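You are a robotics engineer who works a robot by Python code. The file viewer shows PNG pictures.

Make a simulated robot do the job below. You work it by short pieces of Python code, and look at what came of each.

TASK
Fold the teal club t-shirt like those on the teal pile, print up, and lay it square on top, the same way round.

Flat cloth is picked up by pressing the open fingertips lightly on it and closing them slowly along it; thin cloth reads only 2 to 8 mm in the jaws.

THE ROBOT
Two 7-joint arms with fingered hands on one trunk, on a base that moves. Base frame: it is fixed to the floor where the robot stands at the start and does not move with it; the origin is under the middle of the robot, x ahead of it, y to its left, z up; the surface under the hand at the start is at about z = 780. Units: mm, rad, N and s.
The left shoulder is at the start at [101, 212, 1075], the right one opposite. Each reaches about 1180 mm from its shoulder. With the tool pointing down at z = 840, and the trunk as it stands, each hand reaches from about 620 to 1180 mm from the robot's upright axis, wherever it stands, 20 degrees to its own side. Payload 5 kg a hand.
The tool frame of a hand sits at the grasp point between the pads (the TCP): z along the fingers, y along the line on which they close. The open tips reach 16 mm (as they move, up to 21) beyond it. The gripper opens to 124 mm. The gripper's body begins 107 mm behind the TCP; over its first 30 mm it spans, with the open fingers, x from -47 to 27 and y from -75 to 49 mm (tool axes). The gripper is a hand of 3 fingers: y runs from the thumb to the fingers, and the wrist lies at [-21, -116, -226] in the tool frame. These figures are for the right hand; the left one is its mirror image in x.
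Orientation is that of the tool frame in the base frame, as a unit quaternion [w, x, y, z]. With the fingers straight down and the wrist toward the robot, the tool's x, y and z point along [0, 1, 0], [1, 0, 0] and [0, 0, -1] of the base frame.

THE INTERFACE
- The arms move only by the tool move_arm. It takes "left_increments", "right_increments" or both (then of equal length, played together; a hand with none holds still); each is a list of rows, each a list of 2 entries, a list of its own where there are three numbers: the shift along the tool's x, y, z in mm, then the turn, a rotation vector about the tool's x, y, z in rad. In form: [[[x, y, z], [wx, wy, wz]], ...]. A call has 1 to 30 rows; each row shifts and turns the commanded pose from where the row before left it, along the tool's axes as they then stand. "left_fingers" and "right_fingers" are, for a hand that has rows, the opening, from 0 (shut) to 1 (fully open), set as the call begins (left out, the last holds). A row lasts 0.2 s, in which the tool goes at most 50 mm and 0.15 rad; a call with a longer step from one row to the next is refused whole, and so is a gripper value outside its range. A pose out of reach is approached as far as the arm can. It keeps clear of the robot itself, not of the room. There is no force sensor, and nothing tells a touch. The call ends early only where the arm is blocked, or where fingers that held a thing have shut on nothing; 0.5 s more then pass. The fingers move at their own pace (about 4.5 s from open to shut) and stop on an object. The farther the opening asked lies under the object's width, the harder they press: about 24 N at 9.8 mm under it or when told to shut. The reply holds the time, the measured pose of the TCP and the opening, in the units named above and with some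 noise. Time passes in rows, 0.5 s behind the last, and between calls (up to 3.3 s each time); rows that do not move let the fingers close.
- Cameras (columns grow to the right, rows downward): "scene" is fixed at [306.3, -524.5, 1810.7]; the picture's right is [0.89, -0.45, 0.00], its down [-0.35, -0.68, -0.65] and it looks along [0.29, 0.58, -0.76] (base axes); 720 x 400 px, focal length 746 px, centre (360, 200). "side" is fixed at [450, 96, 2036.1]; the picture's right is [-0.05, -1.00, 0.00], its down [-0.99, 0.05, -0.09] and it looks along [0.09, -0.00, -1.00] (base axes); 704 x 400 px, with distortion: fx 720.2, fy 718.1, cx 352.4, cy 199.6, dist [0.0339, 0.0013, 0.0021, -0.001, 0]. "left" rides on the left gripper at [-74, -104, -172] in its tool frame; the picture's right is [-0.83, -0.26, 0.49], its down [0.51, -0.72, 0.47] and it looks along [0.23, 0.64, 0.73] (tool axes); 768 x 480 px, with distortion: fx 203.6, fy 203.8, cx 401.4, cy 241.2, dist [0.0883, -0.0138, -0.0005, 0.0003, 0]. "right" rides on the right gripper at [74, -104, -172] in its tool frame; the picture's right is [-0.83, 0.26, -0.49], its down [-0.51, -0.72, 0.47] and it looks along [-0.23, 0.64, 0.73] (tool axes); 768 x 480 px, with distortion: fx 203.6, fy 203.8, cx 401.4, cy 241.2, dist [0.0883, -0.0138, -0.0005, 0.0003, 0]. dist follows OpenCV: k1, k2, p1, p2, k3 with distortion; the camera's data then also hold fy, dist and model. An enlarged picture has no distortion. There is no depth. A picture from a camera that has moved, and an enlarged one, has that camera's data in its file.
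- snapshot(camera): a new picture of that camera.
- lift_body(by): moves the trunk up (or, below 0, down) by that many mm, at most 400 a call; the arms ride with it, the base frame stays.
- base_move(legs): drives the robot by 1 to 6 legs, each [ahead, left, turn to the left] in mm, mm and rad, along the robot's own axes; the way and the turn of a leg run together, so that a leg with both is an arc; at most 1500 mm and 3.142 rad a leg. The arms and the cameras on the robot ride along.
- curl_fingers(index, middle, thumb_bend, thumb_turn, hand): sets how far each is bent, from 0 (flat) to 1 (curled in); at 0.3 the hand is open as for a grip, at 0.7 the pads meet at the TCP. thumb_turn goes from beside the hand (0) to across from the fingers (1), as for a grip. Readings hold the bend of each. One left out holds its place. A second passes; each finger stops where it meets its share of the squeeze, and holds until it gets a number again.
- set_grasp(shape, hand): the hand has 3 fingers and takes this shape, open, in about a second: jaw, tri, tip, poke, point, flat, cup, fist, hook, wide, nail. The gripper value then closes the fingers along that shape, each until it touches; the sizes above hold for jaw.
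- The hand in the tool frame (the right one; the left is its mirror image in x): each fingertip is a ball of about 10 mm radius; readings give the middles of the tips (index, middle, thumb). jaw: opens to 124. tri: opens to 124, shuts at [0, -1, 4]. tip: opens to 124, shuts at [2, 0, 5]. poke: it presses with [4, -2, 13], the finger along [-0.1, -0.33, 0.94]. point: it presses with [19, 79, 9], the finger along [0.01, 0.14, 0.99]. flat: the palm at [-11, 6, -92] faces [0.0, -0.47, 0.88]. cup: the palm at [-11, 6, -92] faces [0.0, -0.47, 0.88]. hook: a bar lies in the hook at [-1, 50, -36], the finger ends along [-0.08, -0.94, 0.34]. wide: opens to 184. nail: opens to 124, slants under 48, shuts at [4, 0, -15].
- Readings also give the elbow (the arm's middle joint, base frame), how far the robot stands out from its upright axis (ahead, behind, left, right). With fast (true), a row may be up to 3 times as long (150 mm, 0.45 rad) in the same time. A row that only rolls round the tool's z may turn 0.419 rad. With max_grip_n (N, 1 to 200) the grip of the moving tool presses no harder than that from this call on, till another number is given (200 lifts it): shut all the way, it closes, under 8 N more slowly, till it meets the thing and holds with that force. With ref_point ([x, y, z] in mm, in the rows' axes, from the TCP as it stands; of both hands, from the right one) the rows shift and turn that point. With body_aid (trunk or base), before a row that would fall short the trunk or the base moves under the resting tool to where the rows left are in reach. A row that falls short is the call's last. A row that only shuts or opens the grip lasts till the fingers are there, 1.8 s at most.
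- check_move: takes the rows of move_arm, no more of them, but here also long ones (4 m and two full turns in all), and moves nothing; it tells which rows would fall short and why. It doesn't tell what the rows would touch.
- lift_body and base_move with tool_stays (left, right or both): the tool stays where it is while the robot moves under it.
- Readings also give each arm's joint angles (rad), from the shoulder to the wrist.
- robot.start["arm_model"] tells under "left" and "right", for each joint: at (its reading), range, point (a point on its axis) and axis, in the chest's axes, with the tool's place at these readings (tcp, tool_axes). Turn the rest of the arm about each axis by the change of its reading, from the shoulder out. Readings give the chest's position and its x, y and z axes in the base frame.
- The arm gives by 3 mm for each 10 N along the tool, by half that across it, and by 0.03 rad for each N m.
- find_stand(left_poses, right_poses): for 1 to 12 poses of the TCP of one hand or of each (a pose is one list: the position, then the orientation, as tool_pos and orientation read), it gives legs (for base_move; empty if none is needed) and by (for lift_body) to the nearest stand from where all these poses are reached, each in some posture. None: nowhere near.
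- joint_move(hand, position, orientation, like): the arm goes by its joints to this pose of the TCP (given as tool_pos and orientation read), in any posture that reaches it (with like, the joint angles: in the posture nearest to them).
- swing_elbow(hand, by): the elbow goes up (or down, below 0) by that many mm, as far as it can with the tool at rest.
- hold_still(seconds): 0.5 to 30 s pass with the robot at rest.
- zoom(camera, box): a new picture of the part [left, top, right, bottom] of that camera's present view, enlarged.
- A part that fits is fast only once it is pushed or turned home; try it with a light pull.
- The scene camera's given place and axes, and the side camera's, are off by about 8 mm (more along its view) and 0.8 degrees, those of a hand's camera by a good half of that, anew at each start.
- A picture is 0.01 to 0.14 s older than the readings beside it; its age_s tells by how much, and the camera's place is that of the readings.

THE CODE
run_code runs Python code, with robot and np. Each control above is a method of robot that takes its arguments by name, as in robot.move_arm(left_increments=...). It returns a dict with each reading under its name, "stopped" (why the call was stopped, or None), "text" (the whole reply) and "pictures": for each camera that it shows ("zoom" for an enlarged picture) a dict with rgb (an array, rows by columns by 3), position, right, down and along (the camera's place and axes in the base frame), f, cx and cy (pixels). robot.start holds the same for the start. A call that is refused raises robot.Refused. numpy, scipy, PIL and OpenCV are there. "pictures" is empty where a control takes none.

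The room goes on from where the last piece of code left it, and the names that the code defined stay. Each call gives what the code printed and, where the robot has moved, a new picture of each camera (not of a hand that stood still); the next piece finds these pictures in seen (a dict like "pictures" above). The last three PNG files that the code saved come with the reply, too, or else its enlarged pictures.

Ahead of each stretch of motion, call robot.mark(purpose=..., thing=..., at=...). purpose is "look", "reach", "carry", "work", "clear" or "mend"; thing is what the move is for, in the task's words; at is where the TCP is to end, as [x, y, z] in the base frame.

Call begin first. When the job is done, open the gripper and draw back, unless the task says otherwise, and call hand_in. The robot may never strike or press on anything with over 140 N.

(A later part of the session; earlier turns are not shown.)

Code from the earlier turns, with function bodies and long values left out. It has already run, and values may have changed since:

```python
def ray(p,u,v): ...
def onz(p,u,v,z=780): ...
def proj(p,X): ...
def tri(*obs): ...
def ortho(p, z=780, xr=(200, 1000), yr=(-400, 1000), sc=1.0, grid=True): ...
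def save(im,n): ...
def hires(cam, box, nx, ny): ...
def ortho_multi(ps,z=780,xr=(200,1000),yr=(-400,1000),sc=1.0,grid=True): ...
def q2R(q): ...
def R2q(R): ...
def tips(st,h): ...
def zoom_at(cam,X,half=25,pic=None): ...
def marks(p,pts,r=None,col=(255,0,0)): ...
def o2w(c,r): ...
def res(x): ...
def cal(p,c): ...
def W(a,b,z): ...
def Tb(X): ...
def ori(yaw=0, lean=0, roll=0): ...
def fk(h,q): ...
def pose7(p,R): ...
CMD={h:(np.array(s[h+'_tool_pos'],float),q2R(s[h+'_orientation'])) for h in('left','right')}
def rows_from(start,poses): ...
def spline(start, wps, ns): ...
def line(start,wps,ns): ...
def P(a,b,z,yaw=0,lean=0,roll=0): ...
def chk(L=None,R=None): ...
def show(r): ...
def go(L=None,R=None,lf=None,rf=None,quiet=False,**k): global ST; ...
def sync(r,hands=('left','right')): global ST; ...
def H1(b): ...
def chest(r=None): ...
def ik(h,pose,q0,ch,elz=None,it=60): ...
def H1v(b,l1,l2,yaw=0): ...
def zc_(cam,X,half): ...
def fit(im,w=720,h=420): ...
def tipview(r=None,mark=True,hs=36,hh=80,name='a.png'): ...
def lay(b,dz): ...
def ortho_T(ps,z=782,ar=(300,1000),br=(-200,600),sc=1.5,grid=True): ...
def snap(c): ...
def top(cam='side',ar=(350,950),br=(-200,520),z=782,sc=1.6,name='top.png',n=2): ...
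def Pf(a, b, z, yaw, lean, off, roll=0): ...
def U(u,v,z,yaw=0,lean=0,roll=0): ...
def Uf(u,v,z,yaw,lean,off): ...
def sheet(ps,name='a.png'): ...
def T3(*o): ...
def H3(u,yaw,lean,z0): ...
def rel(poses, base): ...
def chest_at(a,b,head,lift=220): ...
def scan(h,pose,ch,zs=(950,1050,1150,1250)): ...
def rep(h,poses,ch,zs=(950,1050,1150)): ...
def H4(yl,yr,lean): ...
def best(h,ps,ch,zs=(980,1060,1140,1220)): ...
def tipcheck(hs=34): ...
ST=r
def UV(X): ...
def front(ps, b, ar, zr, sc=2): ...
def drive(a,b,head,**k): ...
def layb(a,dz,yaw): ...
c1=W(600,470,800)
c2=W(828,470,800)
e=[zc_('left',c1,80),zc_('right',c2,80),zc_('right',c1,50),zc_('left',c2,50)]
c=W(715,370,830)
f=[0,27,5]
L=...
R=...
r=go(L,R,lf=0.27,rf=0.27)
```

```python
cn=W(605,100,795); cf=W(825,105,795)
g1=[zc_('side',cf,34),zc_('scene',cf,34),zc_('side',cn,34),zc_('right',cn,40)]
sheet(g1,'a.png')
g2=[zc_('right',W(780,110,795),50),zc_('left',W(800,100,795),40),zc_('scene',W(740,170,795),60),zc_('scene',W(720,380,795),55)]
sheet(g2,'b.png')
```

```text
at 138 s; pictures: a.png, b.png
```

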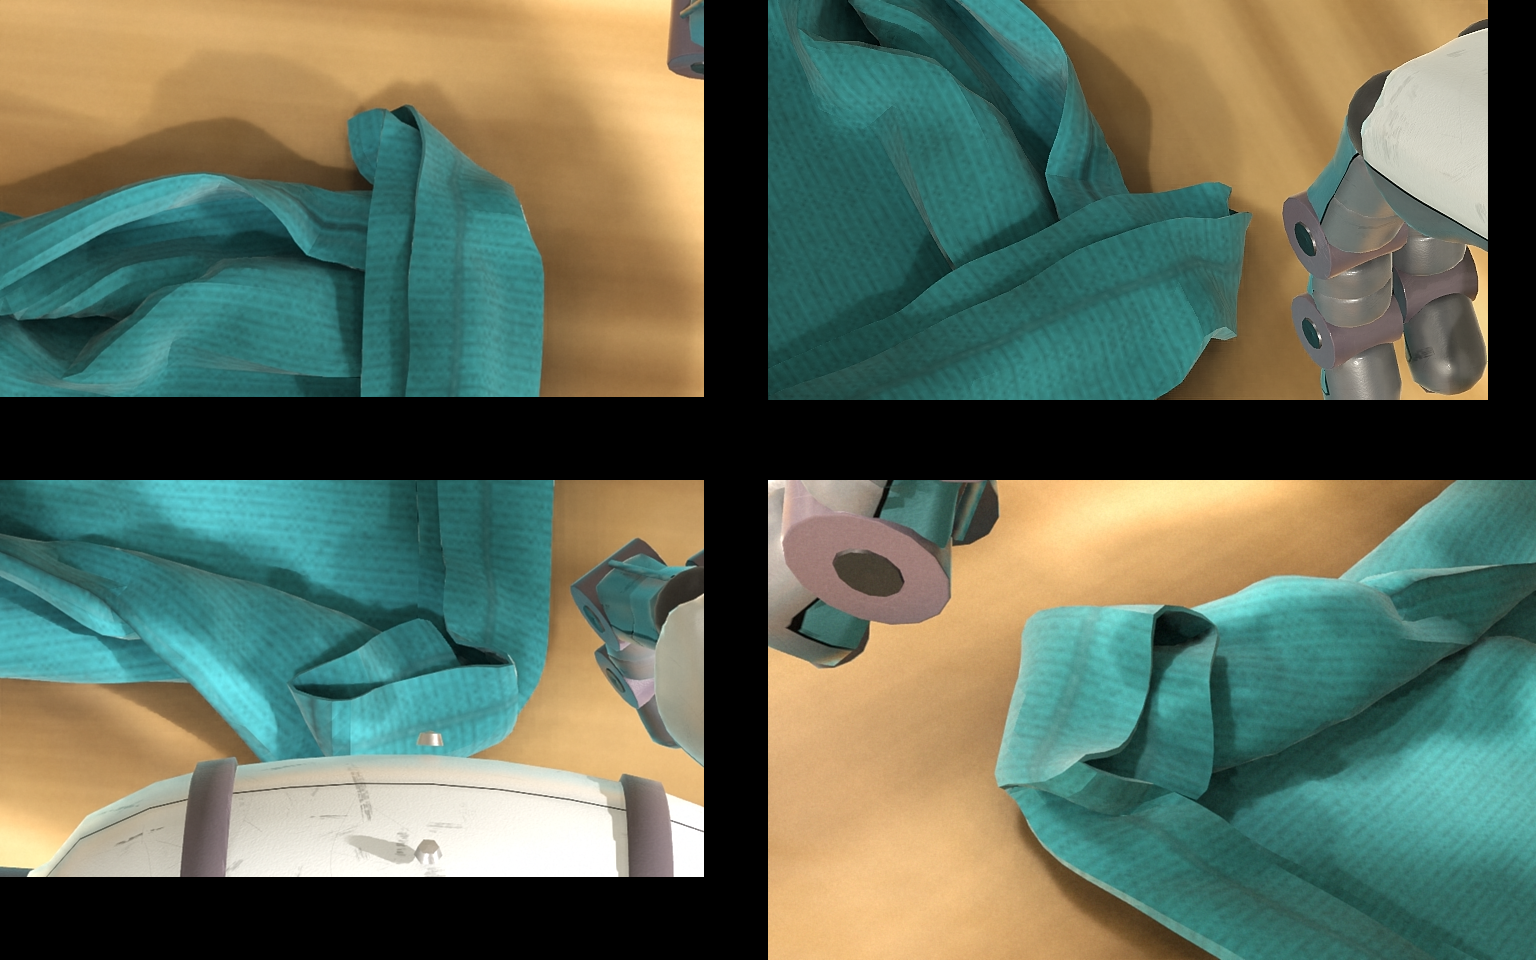

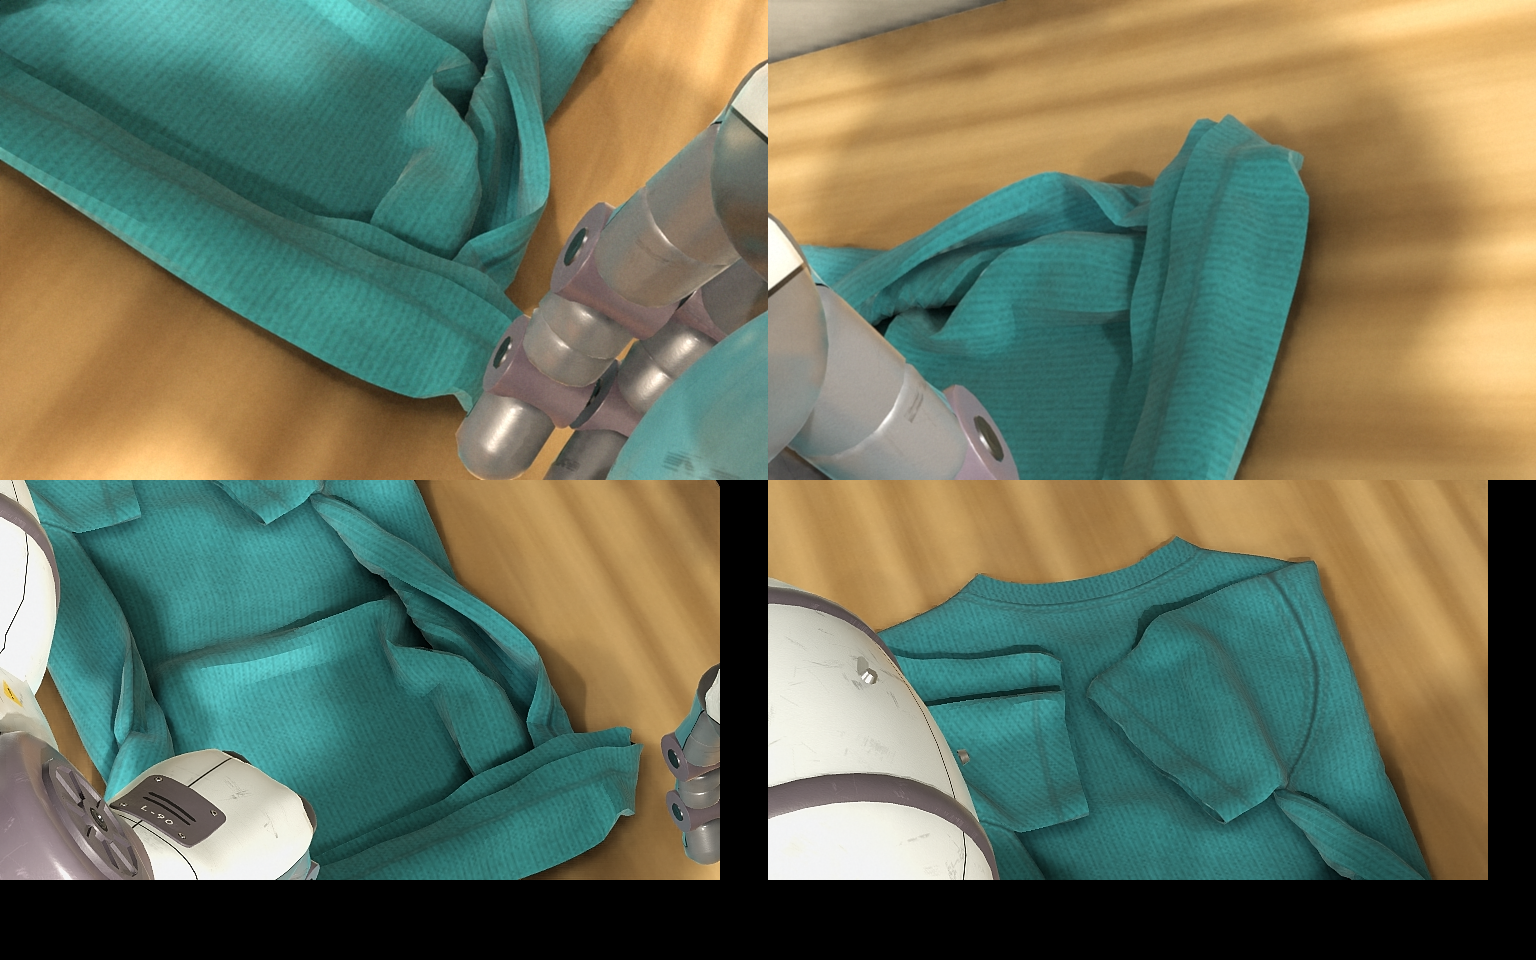

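```python
ch=chest()
print('pinch'); rep('left',[P(613,452,793,16)],ch,(1050,1150,1250)); rep('right',[P(818,422,803,0),P(818,422,803,20)],ch,(1050,1150,1250))
for base,lift in(((-60,70,10),220),((-60,70,10),290),((30,48,22),220)):
    c_=chest_at(*base,220); c_=(c_[0]+[0,0,lift-220],c_[1]); print(base,lift)
    a0=640 if base[0]<0 else 715
    for ln in(20,40):
        rep('left',[P(a0-115,30,1265,5,ln),P(a0-115,200,1265,5,ln)],c_,(1150,1250,1350)); rep('right',[P(a0+140,30,1265,10,ln),P(a0+140,200,1265,10,ln)],c_,(1150,1250,1350))
    rep('left',[P(a0-115,460,800,16,0)],c_,(1050,1150,1250)); rep('right',[P(a0+140,450,800,0,0)],c_,(1050,1150,1250))
```

```text
pinch
  l [613. 452. 793.] el[ 114.  663. 1050.] m0.60j4 j6 -1.2 | el[ 158.  696. 1150.] m0.60j4 j6 -1.0 | el[ 215.  694. 1250.] m0.46j3 j6 -0.9
  r [818. 422. 803.] el[ 562.  -19. 1050.] m0.57j2 j6 -1.4 | el[ 607.  -15. 1150.] m0.60j2 j6 -1.3 | el[ 615.   27. 1250.] m0.44j3 j6 -1.1
  r [818. 422. 803.] el[ 570.  -55. 1050.] m0.65j2 j6 -1.2 | el[ 615.  -51. 1150.] m0.68j2 j6 -1.1 | el[ 627.  -11. 1250.] m0.46j3 j6 -0.9
(-60, 70, 10) 220
  l [ 525.   30. 1265.] el[ 402.  465. 1350.] m0.08j6 j6 -1.9
  l [ 525.  200. 1265.] el[ 316.  606. 1250.] m0.12j6 j6 -1.9 | el[ 285.  636. 1350.] m0.14j4 j6 -1.7
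  r [ 780.   30. 1265.] el[ 447. -324. 1150.] m0.40j6 j6 -1.6 | el[ 434. -388. 1250.] m0.58j6 j6 -1.4 | el[ 413. -415. 1350.] m0.62j4 j6 -1.2
  r [ 780.  200. 1265.] el[ 488. -171. 1150.] m0.32j6 j6 -1.7 | el[ 497. -241. 1250.] m0.46j6 j6 -1.5 | el[ 487. -273. 1350.] m0.62j6 j6 -1.4
  l [ 525.   30. 1265.] el[ 404.  459. 1350.] m0.02j6 j6 -2.0
  l [ 525.  200. 1265.] NONE
  r [ 780.   30. 1265.] el[ 407. -391. 1150.] m0.45j4 j6 -1.3 | el[ 402. -432. 1250.] m0.45j4 j6 -1.2 | el[ 390. -443. 1350.] m0.45j4 j6 -1.1
  r [ 780.  200. 1265.] el[ 476. -242. 1150.] m0.56j6 j6 -1.4 | el[ 484. -284. 1250.] m0.60j4 j6 -1.4 | el[ 478. -298. 1350.] m0.60j4 j6 -1.3
  l [525. 460. 800.] el[  39.  694. 1050.] m0.48j4 j6 -1.2 | el[  87.  728. 1150.] m0.48j4 j6 -1.1 | el[ 147.  728. 1250.] m0.48j3 j6 -0.9
  r [780. 450. 800.] el[ 387.   84. 1050.] m0.15j2 j6 -1.2 | el[ 449.   62. 1150.] m0.23j2 j6 -1.1 | el[ 441.  118. 1250.] m0.08j3 j6 -0.8
(-60, 70, 10) 290
  l [ 525.   30. 1265.] el[ 405.  464. 1350.] m0.06j6 j6 -1.9
  l [ 525.  200. 1265.] el[ 306.  541. 1150.] m0.01j6 j6 -2.0 | el[ 301.  605. 1250.] m0.10j4 j6 -1.9 | el[ 289.  637. 1350.] m0.10j4 j6 -1.7
  r [ 780.   30. 1265.] el[ 422. -310. 1150.] m0.44j6 j6 -1.6 | el[ 423. -383. 1250.] m0.58j4 j6 -1.4 | el[ 416. -417. 1350.] m0.58j4 j6 -1.3
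  r [ 780.  200. 1265.] el[ 461. -160. 1150.] m0.37j6 j6 -1.6 | el[ 486. -238. 1250.] m0.48j6 j6 -1.5 | el[ 490. -273. 1350.] m0.61j6 j6 -1.4
  l [ 525.   30. 1265.] el[ 371.  411. 1150.] m0.00j6 j6 -2.0 | el[ 408.  458. 1350.] m0.00j6 j6 -2.0
  l [ 525.  200. 1265.] NONE
  r [ 780.   30. 1265.] el[ 381. -380. 1150.] m0.44j4 j6 -1.2 | el[ 390. -428. 1250.] m0.44j4 j6 -1.2 | el[ 394. -445. 1350.] m0.44j4 j6 -1.1
  r [ 780.  200. 1265.] el[ 449. -235. 1150.] m0.59j4 j6 -1.4 | el[ 473. -282. 1250.] m0.59j4 j6 -1.4 | el[ 481. -298. 1350.] m0.59j4 j6 -1.3
  l [525. 460. 800.] el[  13.  647. 1050.] m0.59j4 j6 -1.1 | el[  68.  704. 1150.] m0.59j4 j6 -1.0 | el[ 138.  719. 1250.] m0.59j4 j6 -0.9
  r [780. 450. 800.] el[ 398.   97. 1150.] m0.14j2 j6 -1.0
(30, 48, 22) 220
  l [ 600.   30. 1265.] el[ 450.  435. 1250.] m0.00j6 j6 -2.0 | el[ 434.  469. 1350.] m0.16j6 j6 -1.8
  l [ 600.  200. 1265.] el[ 370.  539. 1150.] m0.04j6 j6 -2.0 | el[ 344.  601. 1250.] m0.20j4 j6 -1.8 | el[ 313.  628. 1350.] m0.20j4 j6 -1.6
  r [ 855.   30. 1265.] el[ 566. -342. 1150.] m0.33j6 j6 -1.7 | el[ 551. -405. 1250.] m0.47j4 j6 -1.5 | el[ 528. -432. 1350.] m0.47j4 j6 -1.3
  r [ 855.  200. 1265.] el[ 616. -185. 1150.] m0.23j6 j6 -1.8 | el[ 623. -251. 1250.] m0.37j6 j6 -1.6 | el[ 612. -283. 1350.] m0.53j6 j6 -1.5
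  l [ 600.   30. 1265.] el[ 437.  413. 1150.] m0.01j6 j6 -2.0 | el[ 443.  452. 1250.] m0.04j6 j6 -2.0 | el[ 434.  468. 1350.] m0.12j6 j6 -1.9
  l [ 600.  200. 1265.] el[ 329.  587. 1150.] m0.05j4 j6 -1.8 | el[ 316.  626. 1250.] m0.05j4 j6 -1.7 | el[ 299.  639. 1350.] m0.05j4 j6 -1.6
  r [ 855.   30. 1265.] el[ 525. -406. 1150.] m0.31j4 j6 -1.4 | el[ 518. -445. 1250.] m0.31j4 j6 -1.3 | el[ 506. -457. 1350.] m0.31j4 j6 -1.2
  r [ 855.  200. 1265.] el[ 603. -249. 1150.] m0.45j6 j6 -1.6 | el[ 611. -290. 1250.] m0.47j4 j6 -1.5 | el[ 604. -304. 1350.] m0.47j4 j6 -1.4
  l [600. 460. 800.] el[  98.  668. 1050.] m0.57j4 j6 -1.2 | el[ 141.  702. 1150.] m0.57j4 j6 -1.0 | el[ 197.  702. 1250.] m0.47j3 j6 -0.9
  r [855. 450. 800.] el[ 543.   32. 1050.] m0.46j2 j6 -1.3 | el[ 592.   30. 1150.] m0.51j2 j6 -1.2 | el[ 595.   75. 1250.] m0.34j3 j6 -1.0
at 138 s; pictures: none, as the robot has not moved
```

```python
def mm(h,ps,c_): 
    m,x=best(h,ps,c_,(1000,1080,1160,1240,1320)); return (round(float(m),2),int(x[3]) if x else 0)
for base in((-110,-30,10),(-70,0,10),(-60,30,15),(-120,40,15)):
    c_=chest_at(*base); print(base)
    print(' L hang',[mm('left',P(525,b,z,yw,ln),c_) for b,z,yw,ln in((200,1265,-25,15),(-50,1265,-45,15),(-50,1265,-30,20),(170,1030,-15,10),(390,800,10,0))])
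    print(' R hang',[mm('right',P(790,b,z,yw,ln),c_) for b,z,yw,ln in((200,1265,15,20),(-50,1265,10,20),(170,1030,10,10),(380,805,0,0))])
    print(' folds L',[mm('left',P(*p),c_) for p in((885,295,793,0,0),(600,295,810,0,10),(400,295,793,0,0),(700,295,810,0,0))],'R',[mm('right',P(*p),c_) for p in((800,-60,800,0,0),(480,-60,800,0,0),(560,-60,810,0,-10))])
```

```text
(-110, -30, 10)
 L hang [(0.38, 4), (0.48, 4), (0.37, 4), (0.31, 4), (0.63, 4)]
 R hang [(0.72, 6), (0.77, 6), (0.76, 2), (-1.0, 0)]
 folds L [(0.38, 2), (0.69, 4), (0.31, 4), (1.04, 6)] R [(0.94, 3), (0.33, 4), (0.56, 4)]
(-70, 0, 10)
 L hang [(0.27, 4), (0.4, 4), (0.3, 4), (0.2, 4), (0.51, 4)]
 R hang [(0.66, 6), (0.67, 4), (0.76, 6), (0.19, 2)]
 folds L [(0.36, 2), (0.57, 4), (0.22, 4), (0.91, 4)] R [(0.95, 3), (0.23, 4), (0.45, 4)]
(-60, 30, 15)
 L hang [(0.28, 4), (0.44, 4), (0.34, 4), (0.22, 4), (0.51, 4)]
 R hang [(0.63, 6), (0.58, 4), (0.75, 3), (0.44, 2)]
 folds L [(0.61, 2), (0.58, 4), (0.22, 4), (0.93, 4)] R [(0.91, 4), (0.16, 4), (0.37, 4)]
(-120, 40, 15)
 L hang [(0.42, 4), (0.6, 4), (0.5, 4), (0.38, 4), (0.65, 4)]
 R hang [(0.73, 6), (0.74, 4), (0.83, 6), (0.36, 2)]
 folds L [(-1.0, 0), (0.73, 4), (0.34, 4), (0.9, 2)] R [(1.03, 3), (0.27, 4), (0.51, 4)]
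at 138 s; pictures: none, as the robot has not moved
```

```python
robot.mark(purpose='mend',thing='teal club t-shirt shoulders',at=[float(v) for v in W(613,452,795)])
L=spline(CMD['left'],[P(595,230,890,28,2),P(612,440,850,17,1),P(613,452,815,16,1),P(613,452,795,16,1)],[8,7,3,4])
R=spline(CMD['right'],[P(822,200,895,50,2),P(818,410,858,10,1),P(818,421,828,6,1),P(818,421,808,6,1)],[8,7,3,4])
chk(L,R)
r=go(L,R,lf=0.22,rf=0.21); seen=r['pictures']
c1=W(613,452,785); c2=W(818,421,788)
sheet([zc_('left',c1,70),zc_('right',c2,70),zc_('scene',c1,34),zc_('scene',c2,34)])
```

```text
every row is in reach
left fingertips at the last pose, as now bent (base frame): [[699.0, 355.0, 791.0], [697.0, 379.0, 791.0], [644.0, 356.0, 791.0]]
right fingertips at the last pose, as now bent (base frame): [[896.0, 308.0, 803.0], [896.0, 284.0, 804.0], [842.0, 301.0, 804.0]]
left tcp [613.8 452.5 795.3] err [0.8 0.5 0.3] [0. 0. 0.] w 28.3 elb [ 187.  700. 1205.] 
   tips [[-10.1, 23.8, 5.1], [15.2, 23.2, 5.6], [-0.2, -25.8, 3.7]] bend [0.61, 0.61, 0.6, 1.0] q [1.726, 0.843, -1.904, 1.922, 0.504, -0.949, 1.44]
right tcp [817.6 421.4 807.9] err [-0.4  0.4 -0.1] [ 0.  0. -0.] w 25.7 elb [ 561.  -33. 1043.] 
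   tips [[8.0, 23.1, 5.5], [-15.1, 22.1, 5.8], [0.1, -23.8, 2.6]] bend [0.62, 0.62, 0.62, 1.0] q [1.37, 0.199, -1.196, 1.246, 0.332, -1.368, 1.267]
t 143.2 stopped None base [36.4, 43.0, 0.24] chest [75.0, 51.7, 1301.2] [0.9008, 0.2215, -0.3735] out [940.0, 260.0, 640.0, 360.0]
at 143 s; pictures: scene, right, left, side, a.png
```

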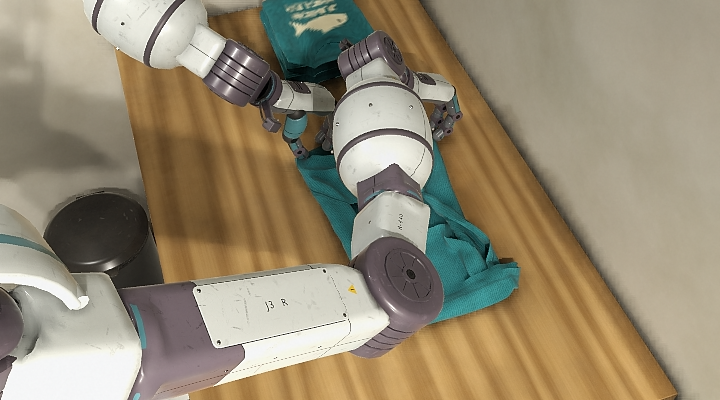

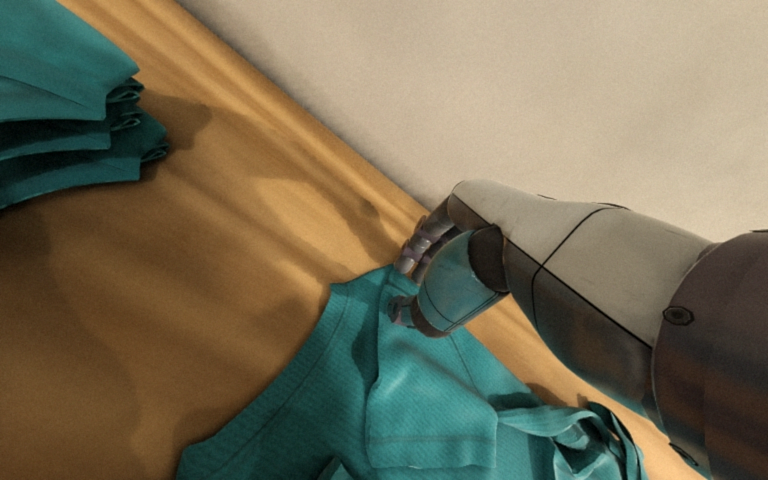

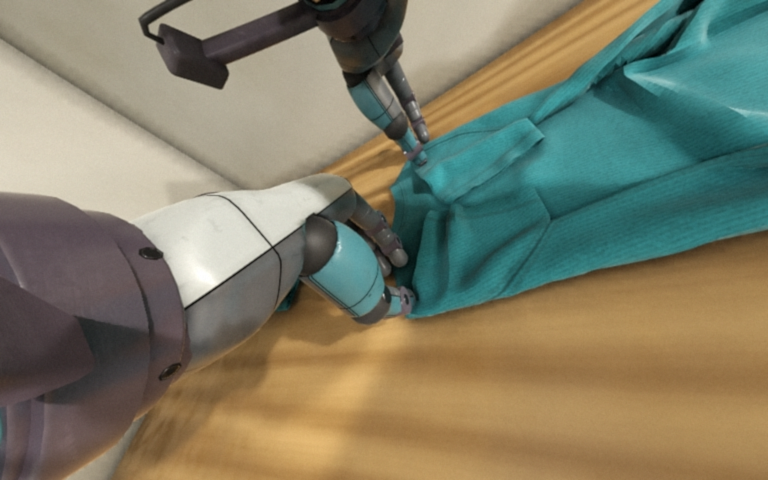

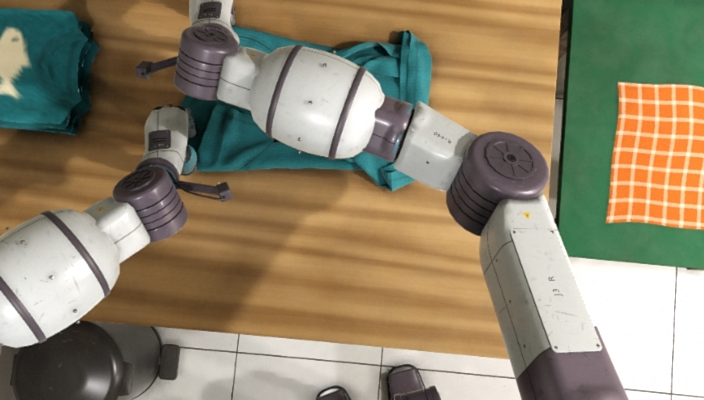

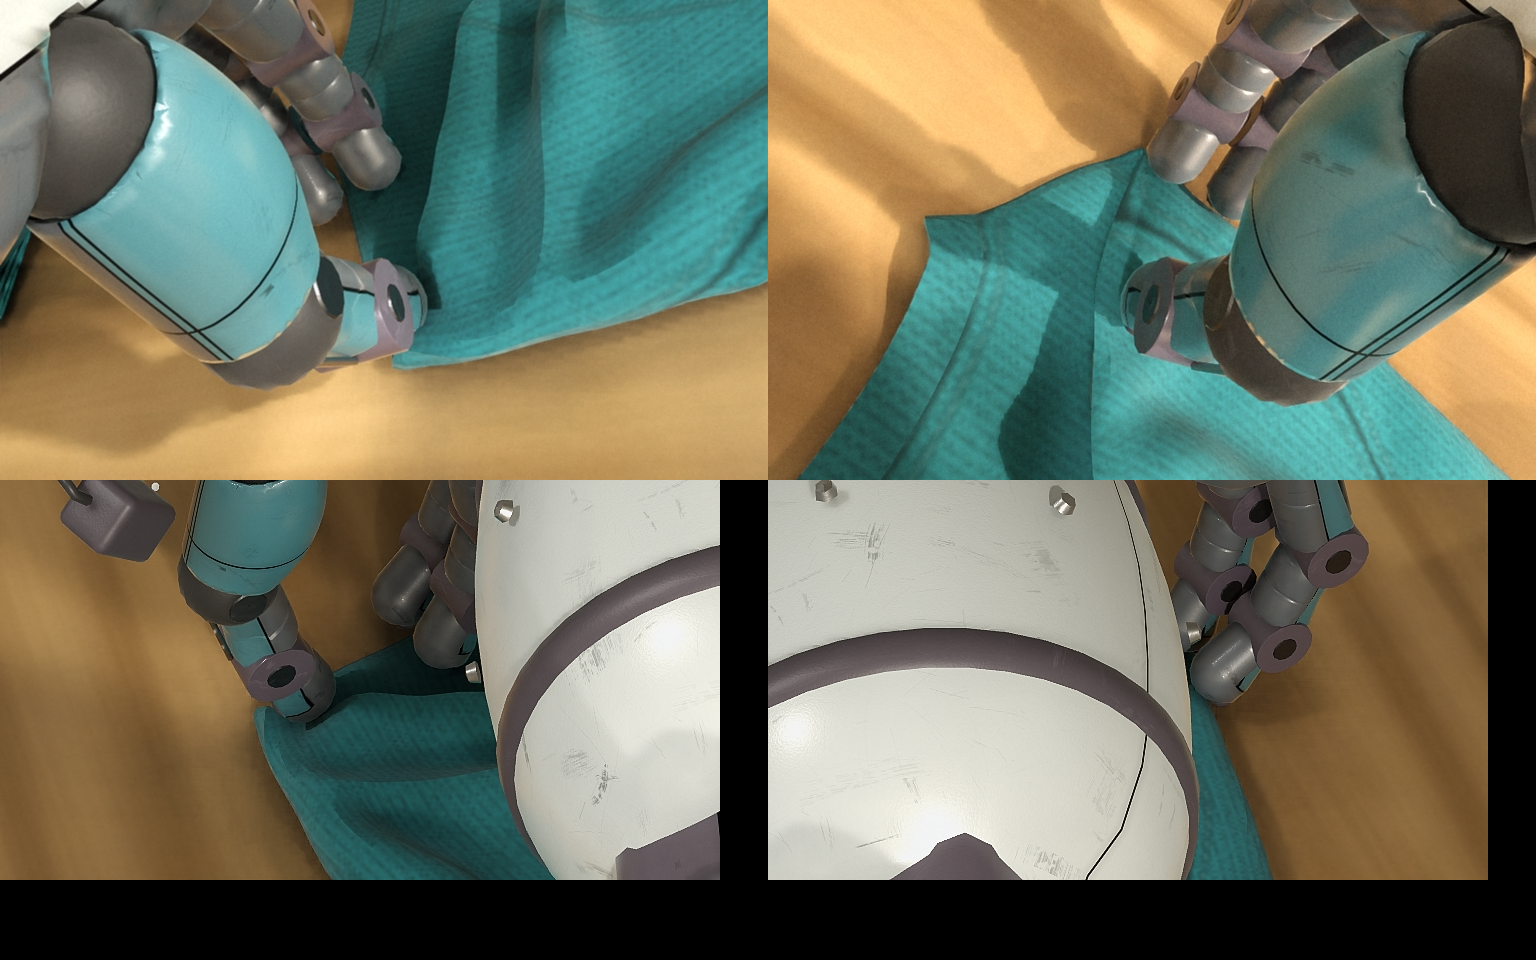

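```python
L=line(CMD['left'],[P(613,451,789.5,16,1.5)],[3]); R=line(CMD['right'],[P(811,421,806,6,2),P(811,421,799,6,2)],[1,2])
r=go(L,R)
r=go([L[-1]]*7,[R[-1]]*7,lf=0,rf=0); seen=r['pictures']
sheet([zc_('left',c1,70),zc_('right',c2,70),zc_('scene',c1,34),zc_('left',c2,40)])
```

```text
left tcp [612.9 451.1 793.4] err [-0.1  0.1  3.9] [ 0.01 -0.    0.  ] w 26.2 elb [ 186.  700. 1203.] 
   tips [[-10.1, 23.8, 5.1], [15.2, 23.2, 5.6], [-0.1, -24.2, 3.7]] bend [0.61, 0.61, 0.62, 1.0] q [1.716, 0.843, -1.901, 1.916, 0.496, -0.939, 1.447]
right tcp [809.8 421.  802. ] err [-1.2  0.   3. ] [ 0.  0. -0.] w 25.7 elb [ 559.  -37. 1040.] 
   tips [[8.0, 23.1, 5.5], [-15.1, 22.1, 5.8], [0.2, -23.0, 2.8]] bend [0.62, 0.62, 0.62, 1.0] q [1.36, 0.204, -1.218, 1.262, 0.311, -1.363, 1.297]
t 144.3 stopped None base [36.4, 43.0, 0.24] chest [73.3, 51.3, 1302.4] [0.902, 0.2219, -0.3704] out [930.0, 260.0, 640.0, 370.0]
left tcp [613.3 450.4 792.9] err [ 0.3 -0.6  3.4] [ 0.   -0.01  0.  ] w 0.0 elb [ 186.  699. 1202.] 
   tips [[-12.5, 6.4, 5.0], [15.3, 0.3, 4.0], [0.3, -5.0, 3.9]] bend [0.7, 0.72, 0.7, 1.0] q [1.712, 0.843, -1.901, 1.918, 0.489, -0.941, 1.452]
right tcp [810.1 420.7 802.4] err [-0.9 -0.3  3.4] [-0.  0. -0.] w 0.0 elb [ 560.  -36. 1040.] 
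   tips [[10.8, 6.7, 4.8], [-15.6, 3.8, 3.8], [0.4, -10.9, 3.7]] bend [0.7, 0.71, 0.7, 1.0] q [1.361, 0.204, -1.218, 1.264, 0.311, -1.365, 1.297]
t 147.4 stopped None base [36.4, 43.0, 0.24] chest [73.5, 51.2, 1302.2] [0.9019, 0.2218, -0.3708] out [920.0, 260.0, 640.0, 370.0]
at 147 s; pictures: scene, right, left, side, a.png
```

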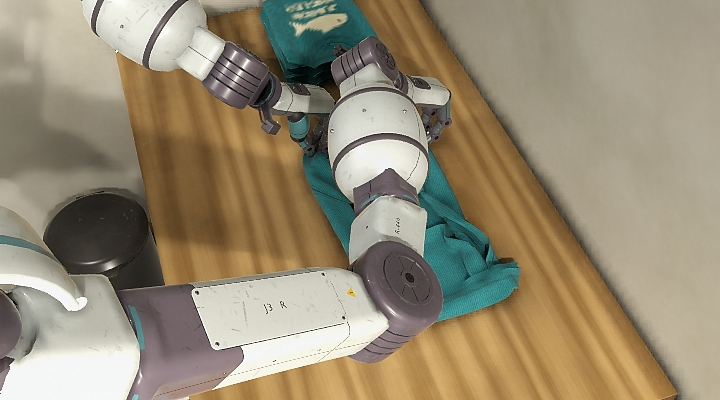

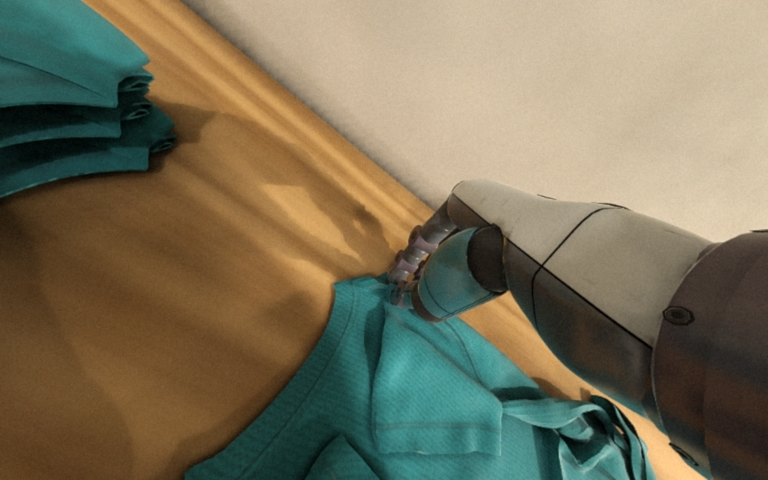

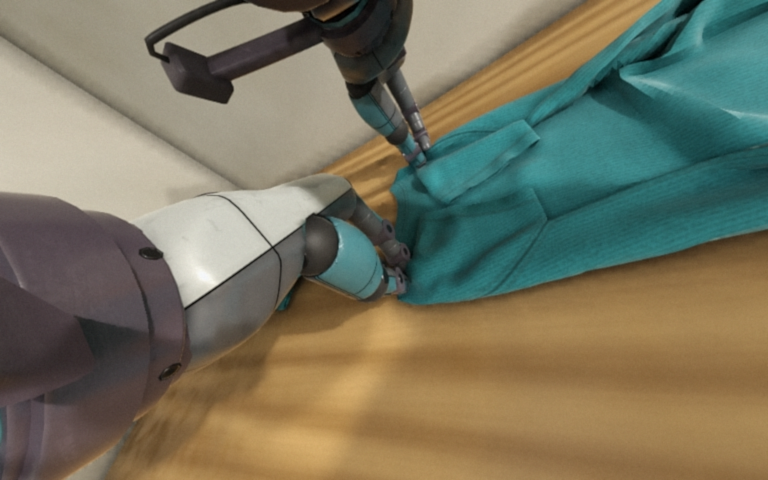

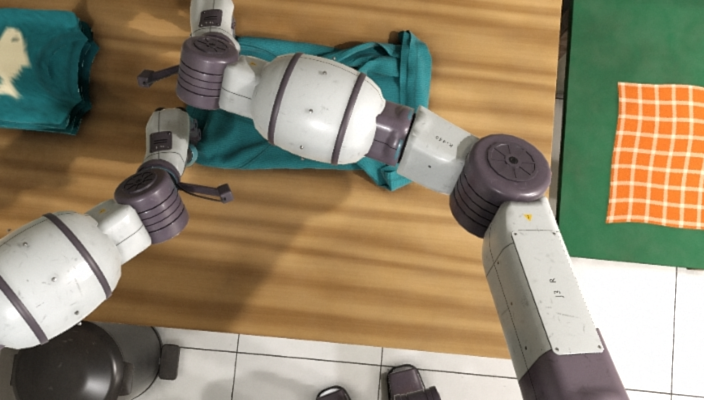

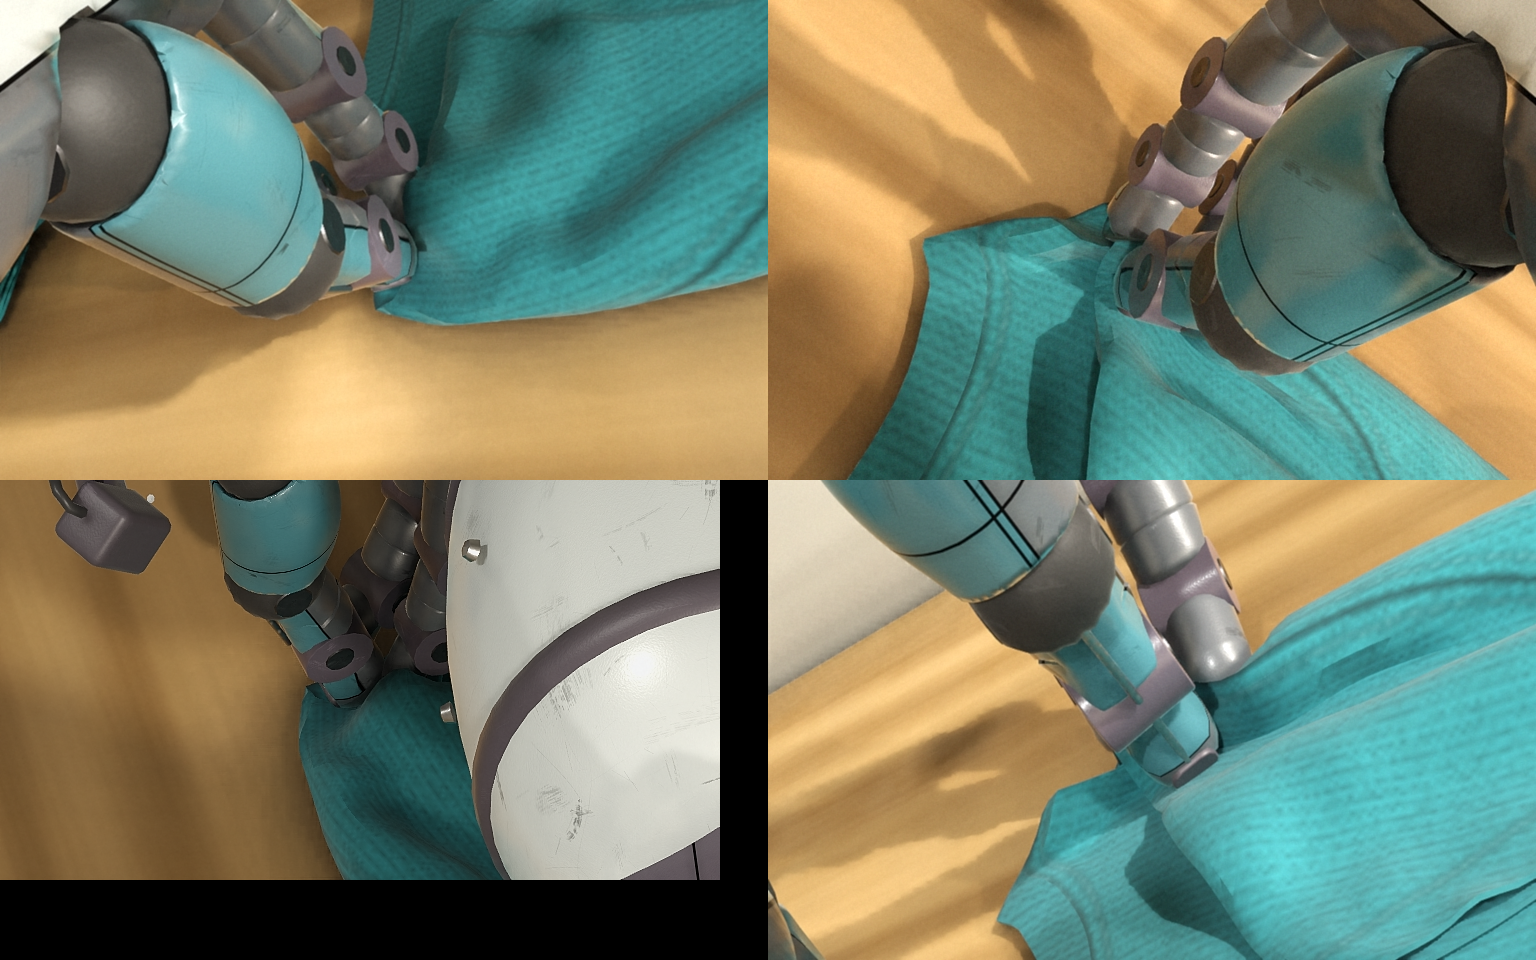

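```python
import inspect
print(CMD)
print(ST.keys() if hasattr(ST,'keys') else ST)
p1=snap('scene'); p2=snap('side'); p3=snap('left'); p4=snap('right')
sheet([p1,p2,p3,p4],'s.png')
top(name='t.png')
```

```text
{'left': (array([671.06, 358.96, 789.5 ]), array([[-0.14,  0.99,  0.03],
       [ 0.99,  0.14,  0.  ],
       [ 0.  ,  0.03, -1.  ]])), 'right': (array([862.76, 301.02, 799.  ]), array([[ 0.04,  1.  ,  0.03],
       [ 1.  , -0.04, -0.  ],
       [ 0.  ,  0.03, -1.  ]]))}
dict_keys(['stopped', 'text', 'time', 'left_tool_pos', 'left_orientation', 'left_width', 'left_shape', 'left_bend', 'left_fingertips', 'left_joint angles', 'left_elbow', 'right_tool_pos', 'right_orientation', 'right_width', 'right_shape', 'right_bend', 'right_fingertips', 'right_joint angles', 'right_elbow', "left joints allow a turn about the tool's z of", "right joints allow a turn about the tool's z of", 'trunk travel left (down, up)', 'robot x, y, heading', 'stands out', 'chest position', 'chest axes', 'pictures'])
at 147 s; pictures: s.png, t.png
```

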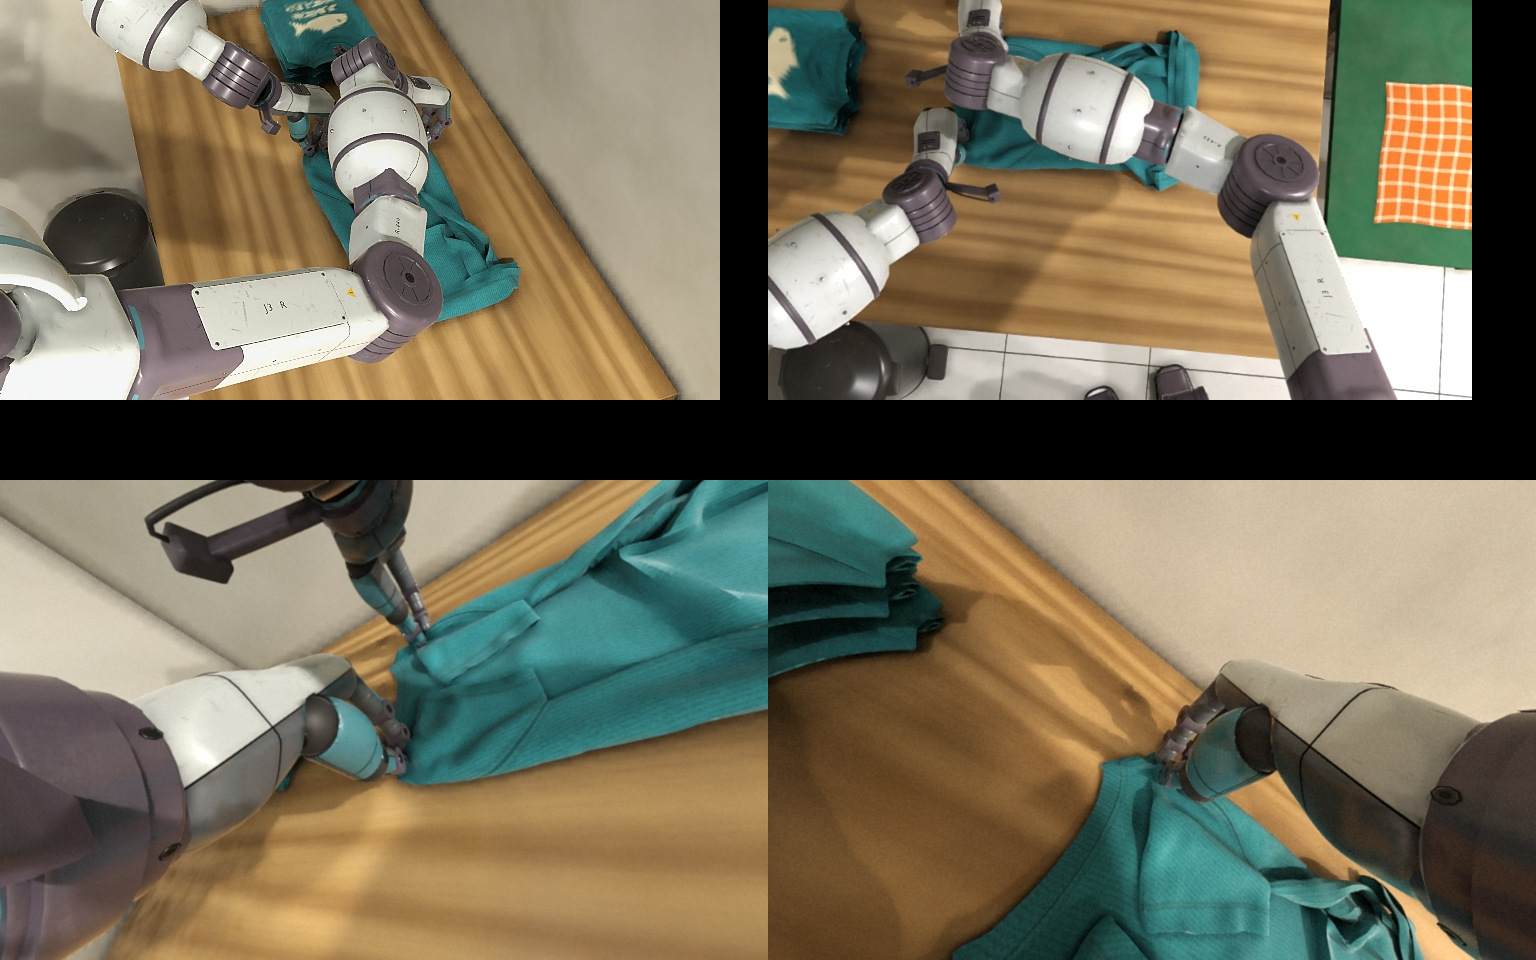

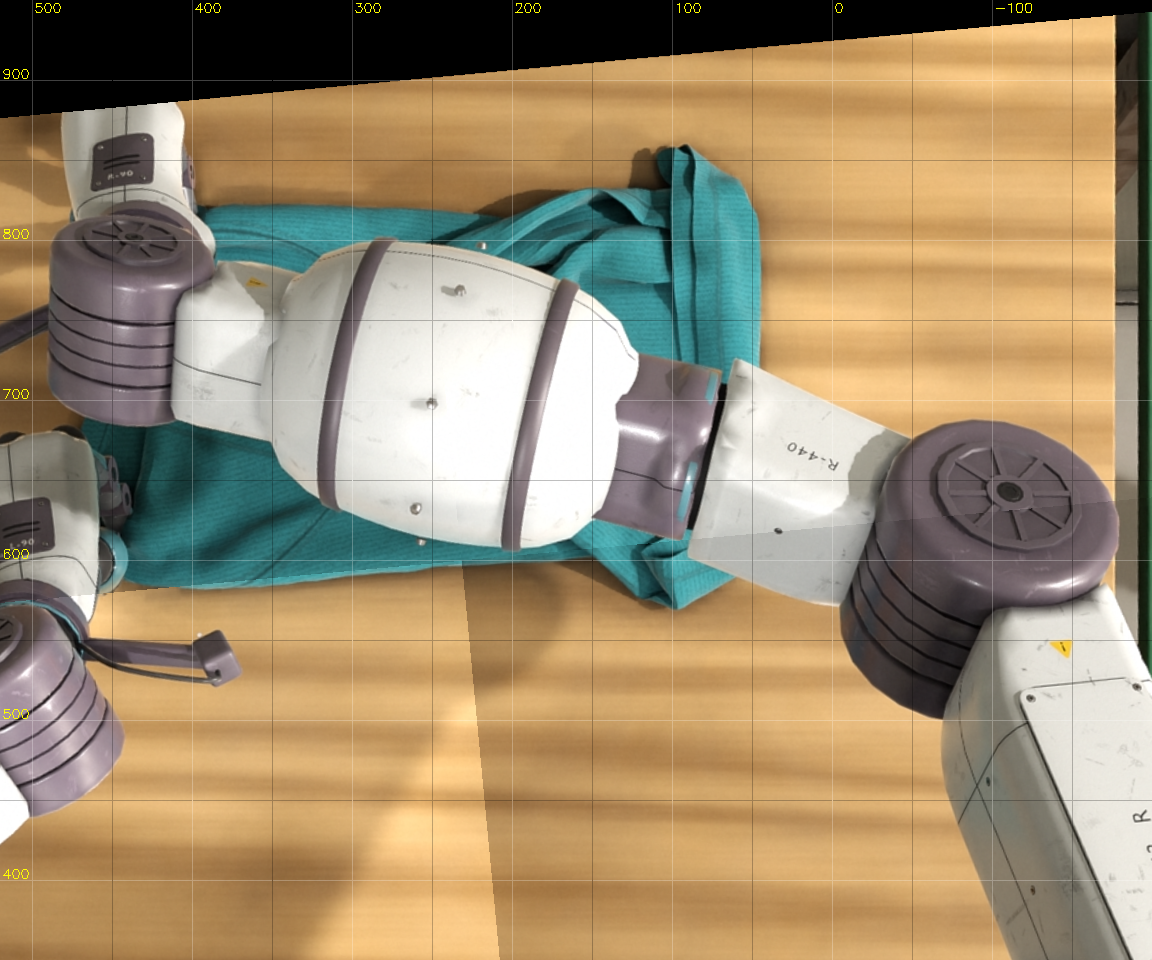

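```python
robot.mark(purpose="mend",thing="teal club t-shirt",at=[float(x) for x in W(613,425,890)])
L=spline(CMD['left'],[P(613,449,812,16,2),P(613,425,890,10,5)],[2,3])
R=spline(CMD['right'],[P(812,422,820,6,2),P(817,415,895,6,6)],[2,3])
print(len(L),len(R))
print(chk(L,R))
r=go(L,R)
seen=r['pictures']
sheet([zc_('left',W(817,415,880),60),zc_('right',W(817,415,880),60),zc_('left',W(613,425,880),60),zc_('scene',W(713,425,880),90)],'s.png')
```

```text
5 5
every row is in reach
left fingertips at the last pose, as now bent (base frame): [[676.0, 321.0, 886.0], [668.0, 349.0, 886.0], [663.0, 333.0, 886.0]]
right fingertips at the last pose, as now bent (base frame): [[875.0, 305.0, 891.0], [871.0, 279.0, 892.0], [857.0, 296.0, 890.0]]
{'stopped': None, 'text': 'every row is in reach\nleft fingertips at the last pose, as now bent (base frame): [[676.0, 321.0, 886.0], [668.0, 349.0, 886.0], [663.0, 333.0, 886.0]]\nright fingertips at the last pose, as now bent (base frame): [[875.0, 305.0, 891.0], [871.0, 279.0, 892.0], [857.0, 296.0, 890.0]]', 'every row is in reach': '', 'left fingertips at the last pose, as now bent (base frame)': [[676.0, 321.0, 886.0], [668.0, 349.0, 886.0], [663.0, 333.0, 886.0]], 'right fingertips at the last pose, as now bent (base frame)': [[875.0, 305.0, 891.0], [871.0, 279.0, 892.0], [857.0, 296.0, 890.0]], 'pictures': {}}
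left tcp [613.  425.4 890.4] err [-0.   0.4  0.4] [ 0.  0. -0.] w 0.0 elb [ 173.  711. 1250.] 
   tips [[-11.8, 5.1, 5.0], [16.0, 0.6, 4.5], [1.3, -4.3, 2.5]] bend [0.71, 0.72, 0.7, 1.0] q [1.845, 0.89, -1.888, 2.066, 0.552, -0.972, 1.372]
right tcp [816.6 414.1 895.8] err [-0.4 -0.9  0.8] [0. 0. 0.] w 0.0 elb [ 581.  -52. 1073.] 
   tips [[10.8, 6.7, 4.8], [-15.7, 3.3, 3.1], [0.4, -10.9, 3.7]] bend [0.7, 0.72, 0.7, 1.0] q [1.431, 0.25, -1.199, 1.405, 0.316, -1.482, 1.297]
t 149.3 stopped None base [36.4, 43.0, 0.24] chest [73.8, 51.3, 1303.0] [0.9023, 0.2219, -0.3696] out [920.0, 260.0, 650.0, 390.0]
at 149 s; pictures: scene, right, left, side, s.png
```

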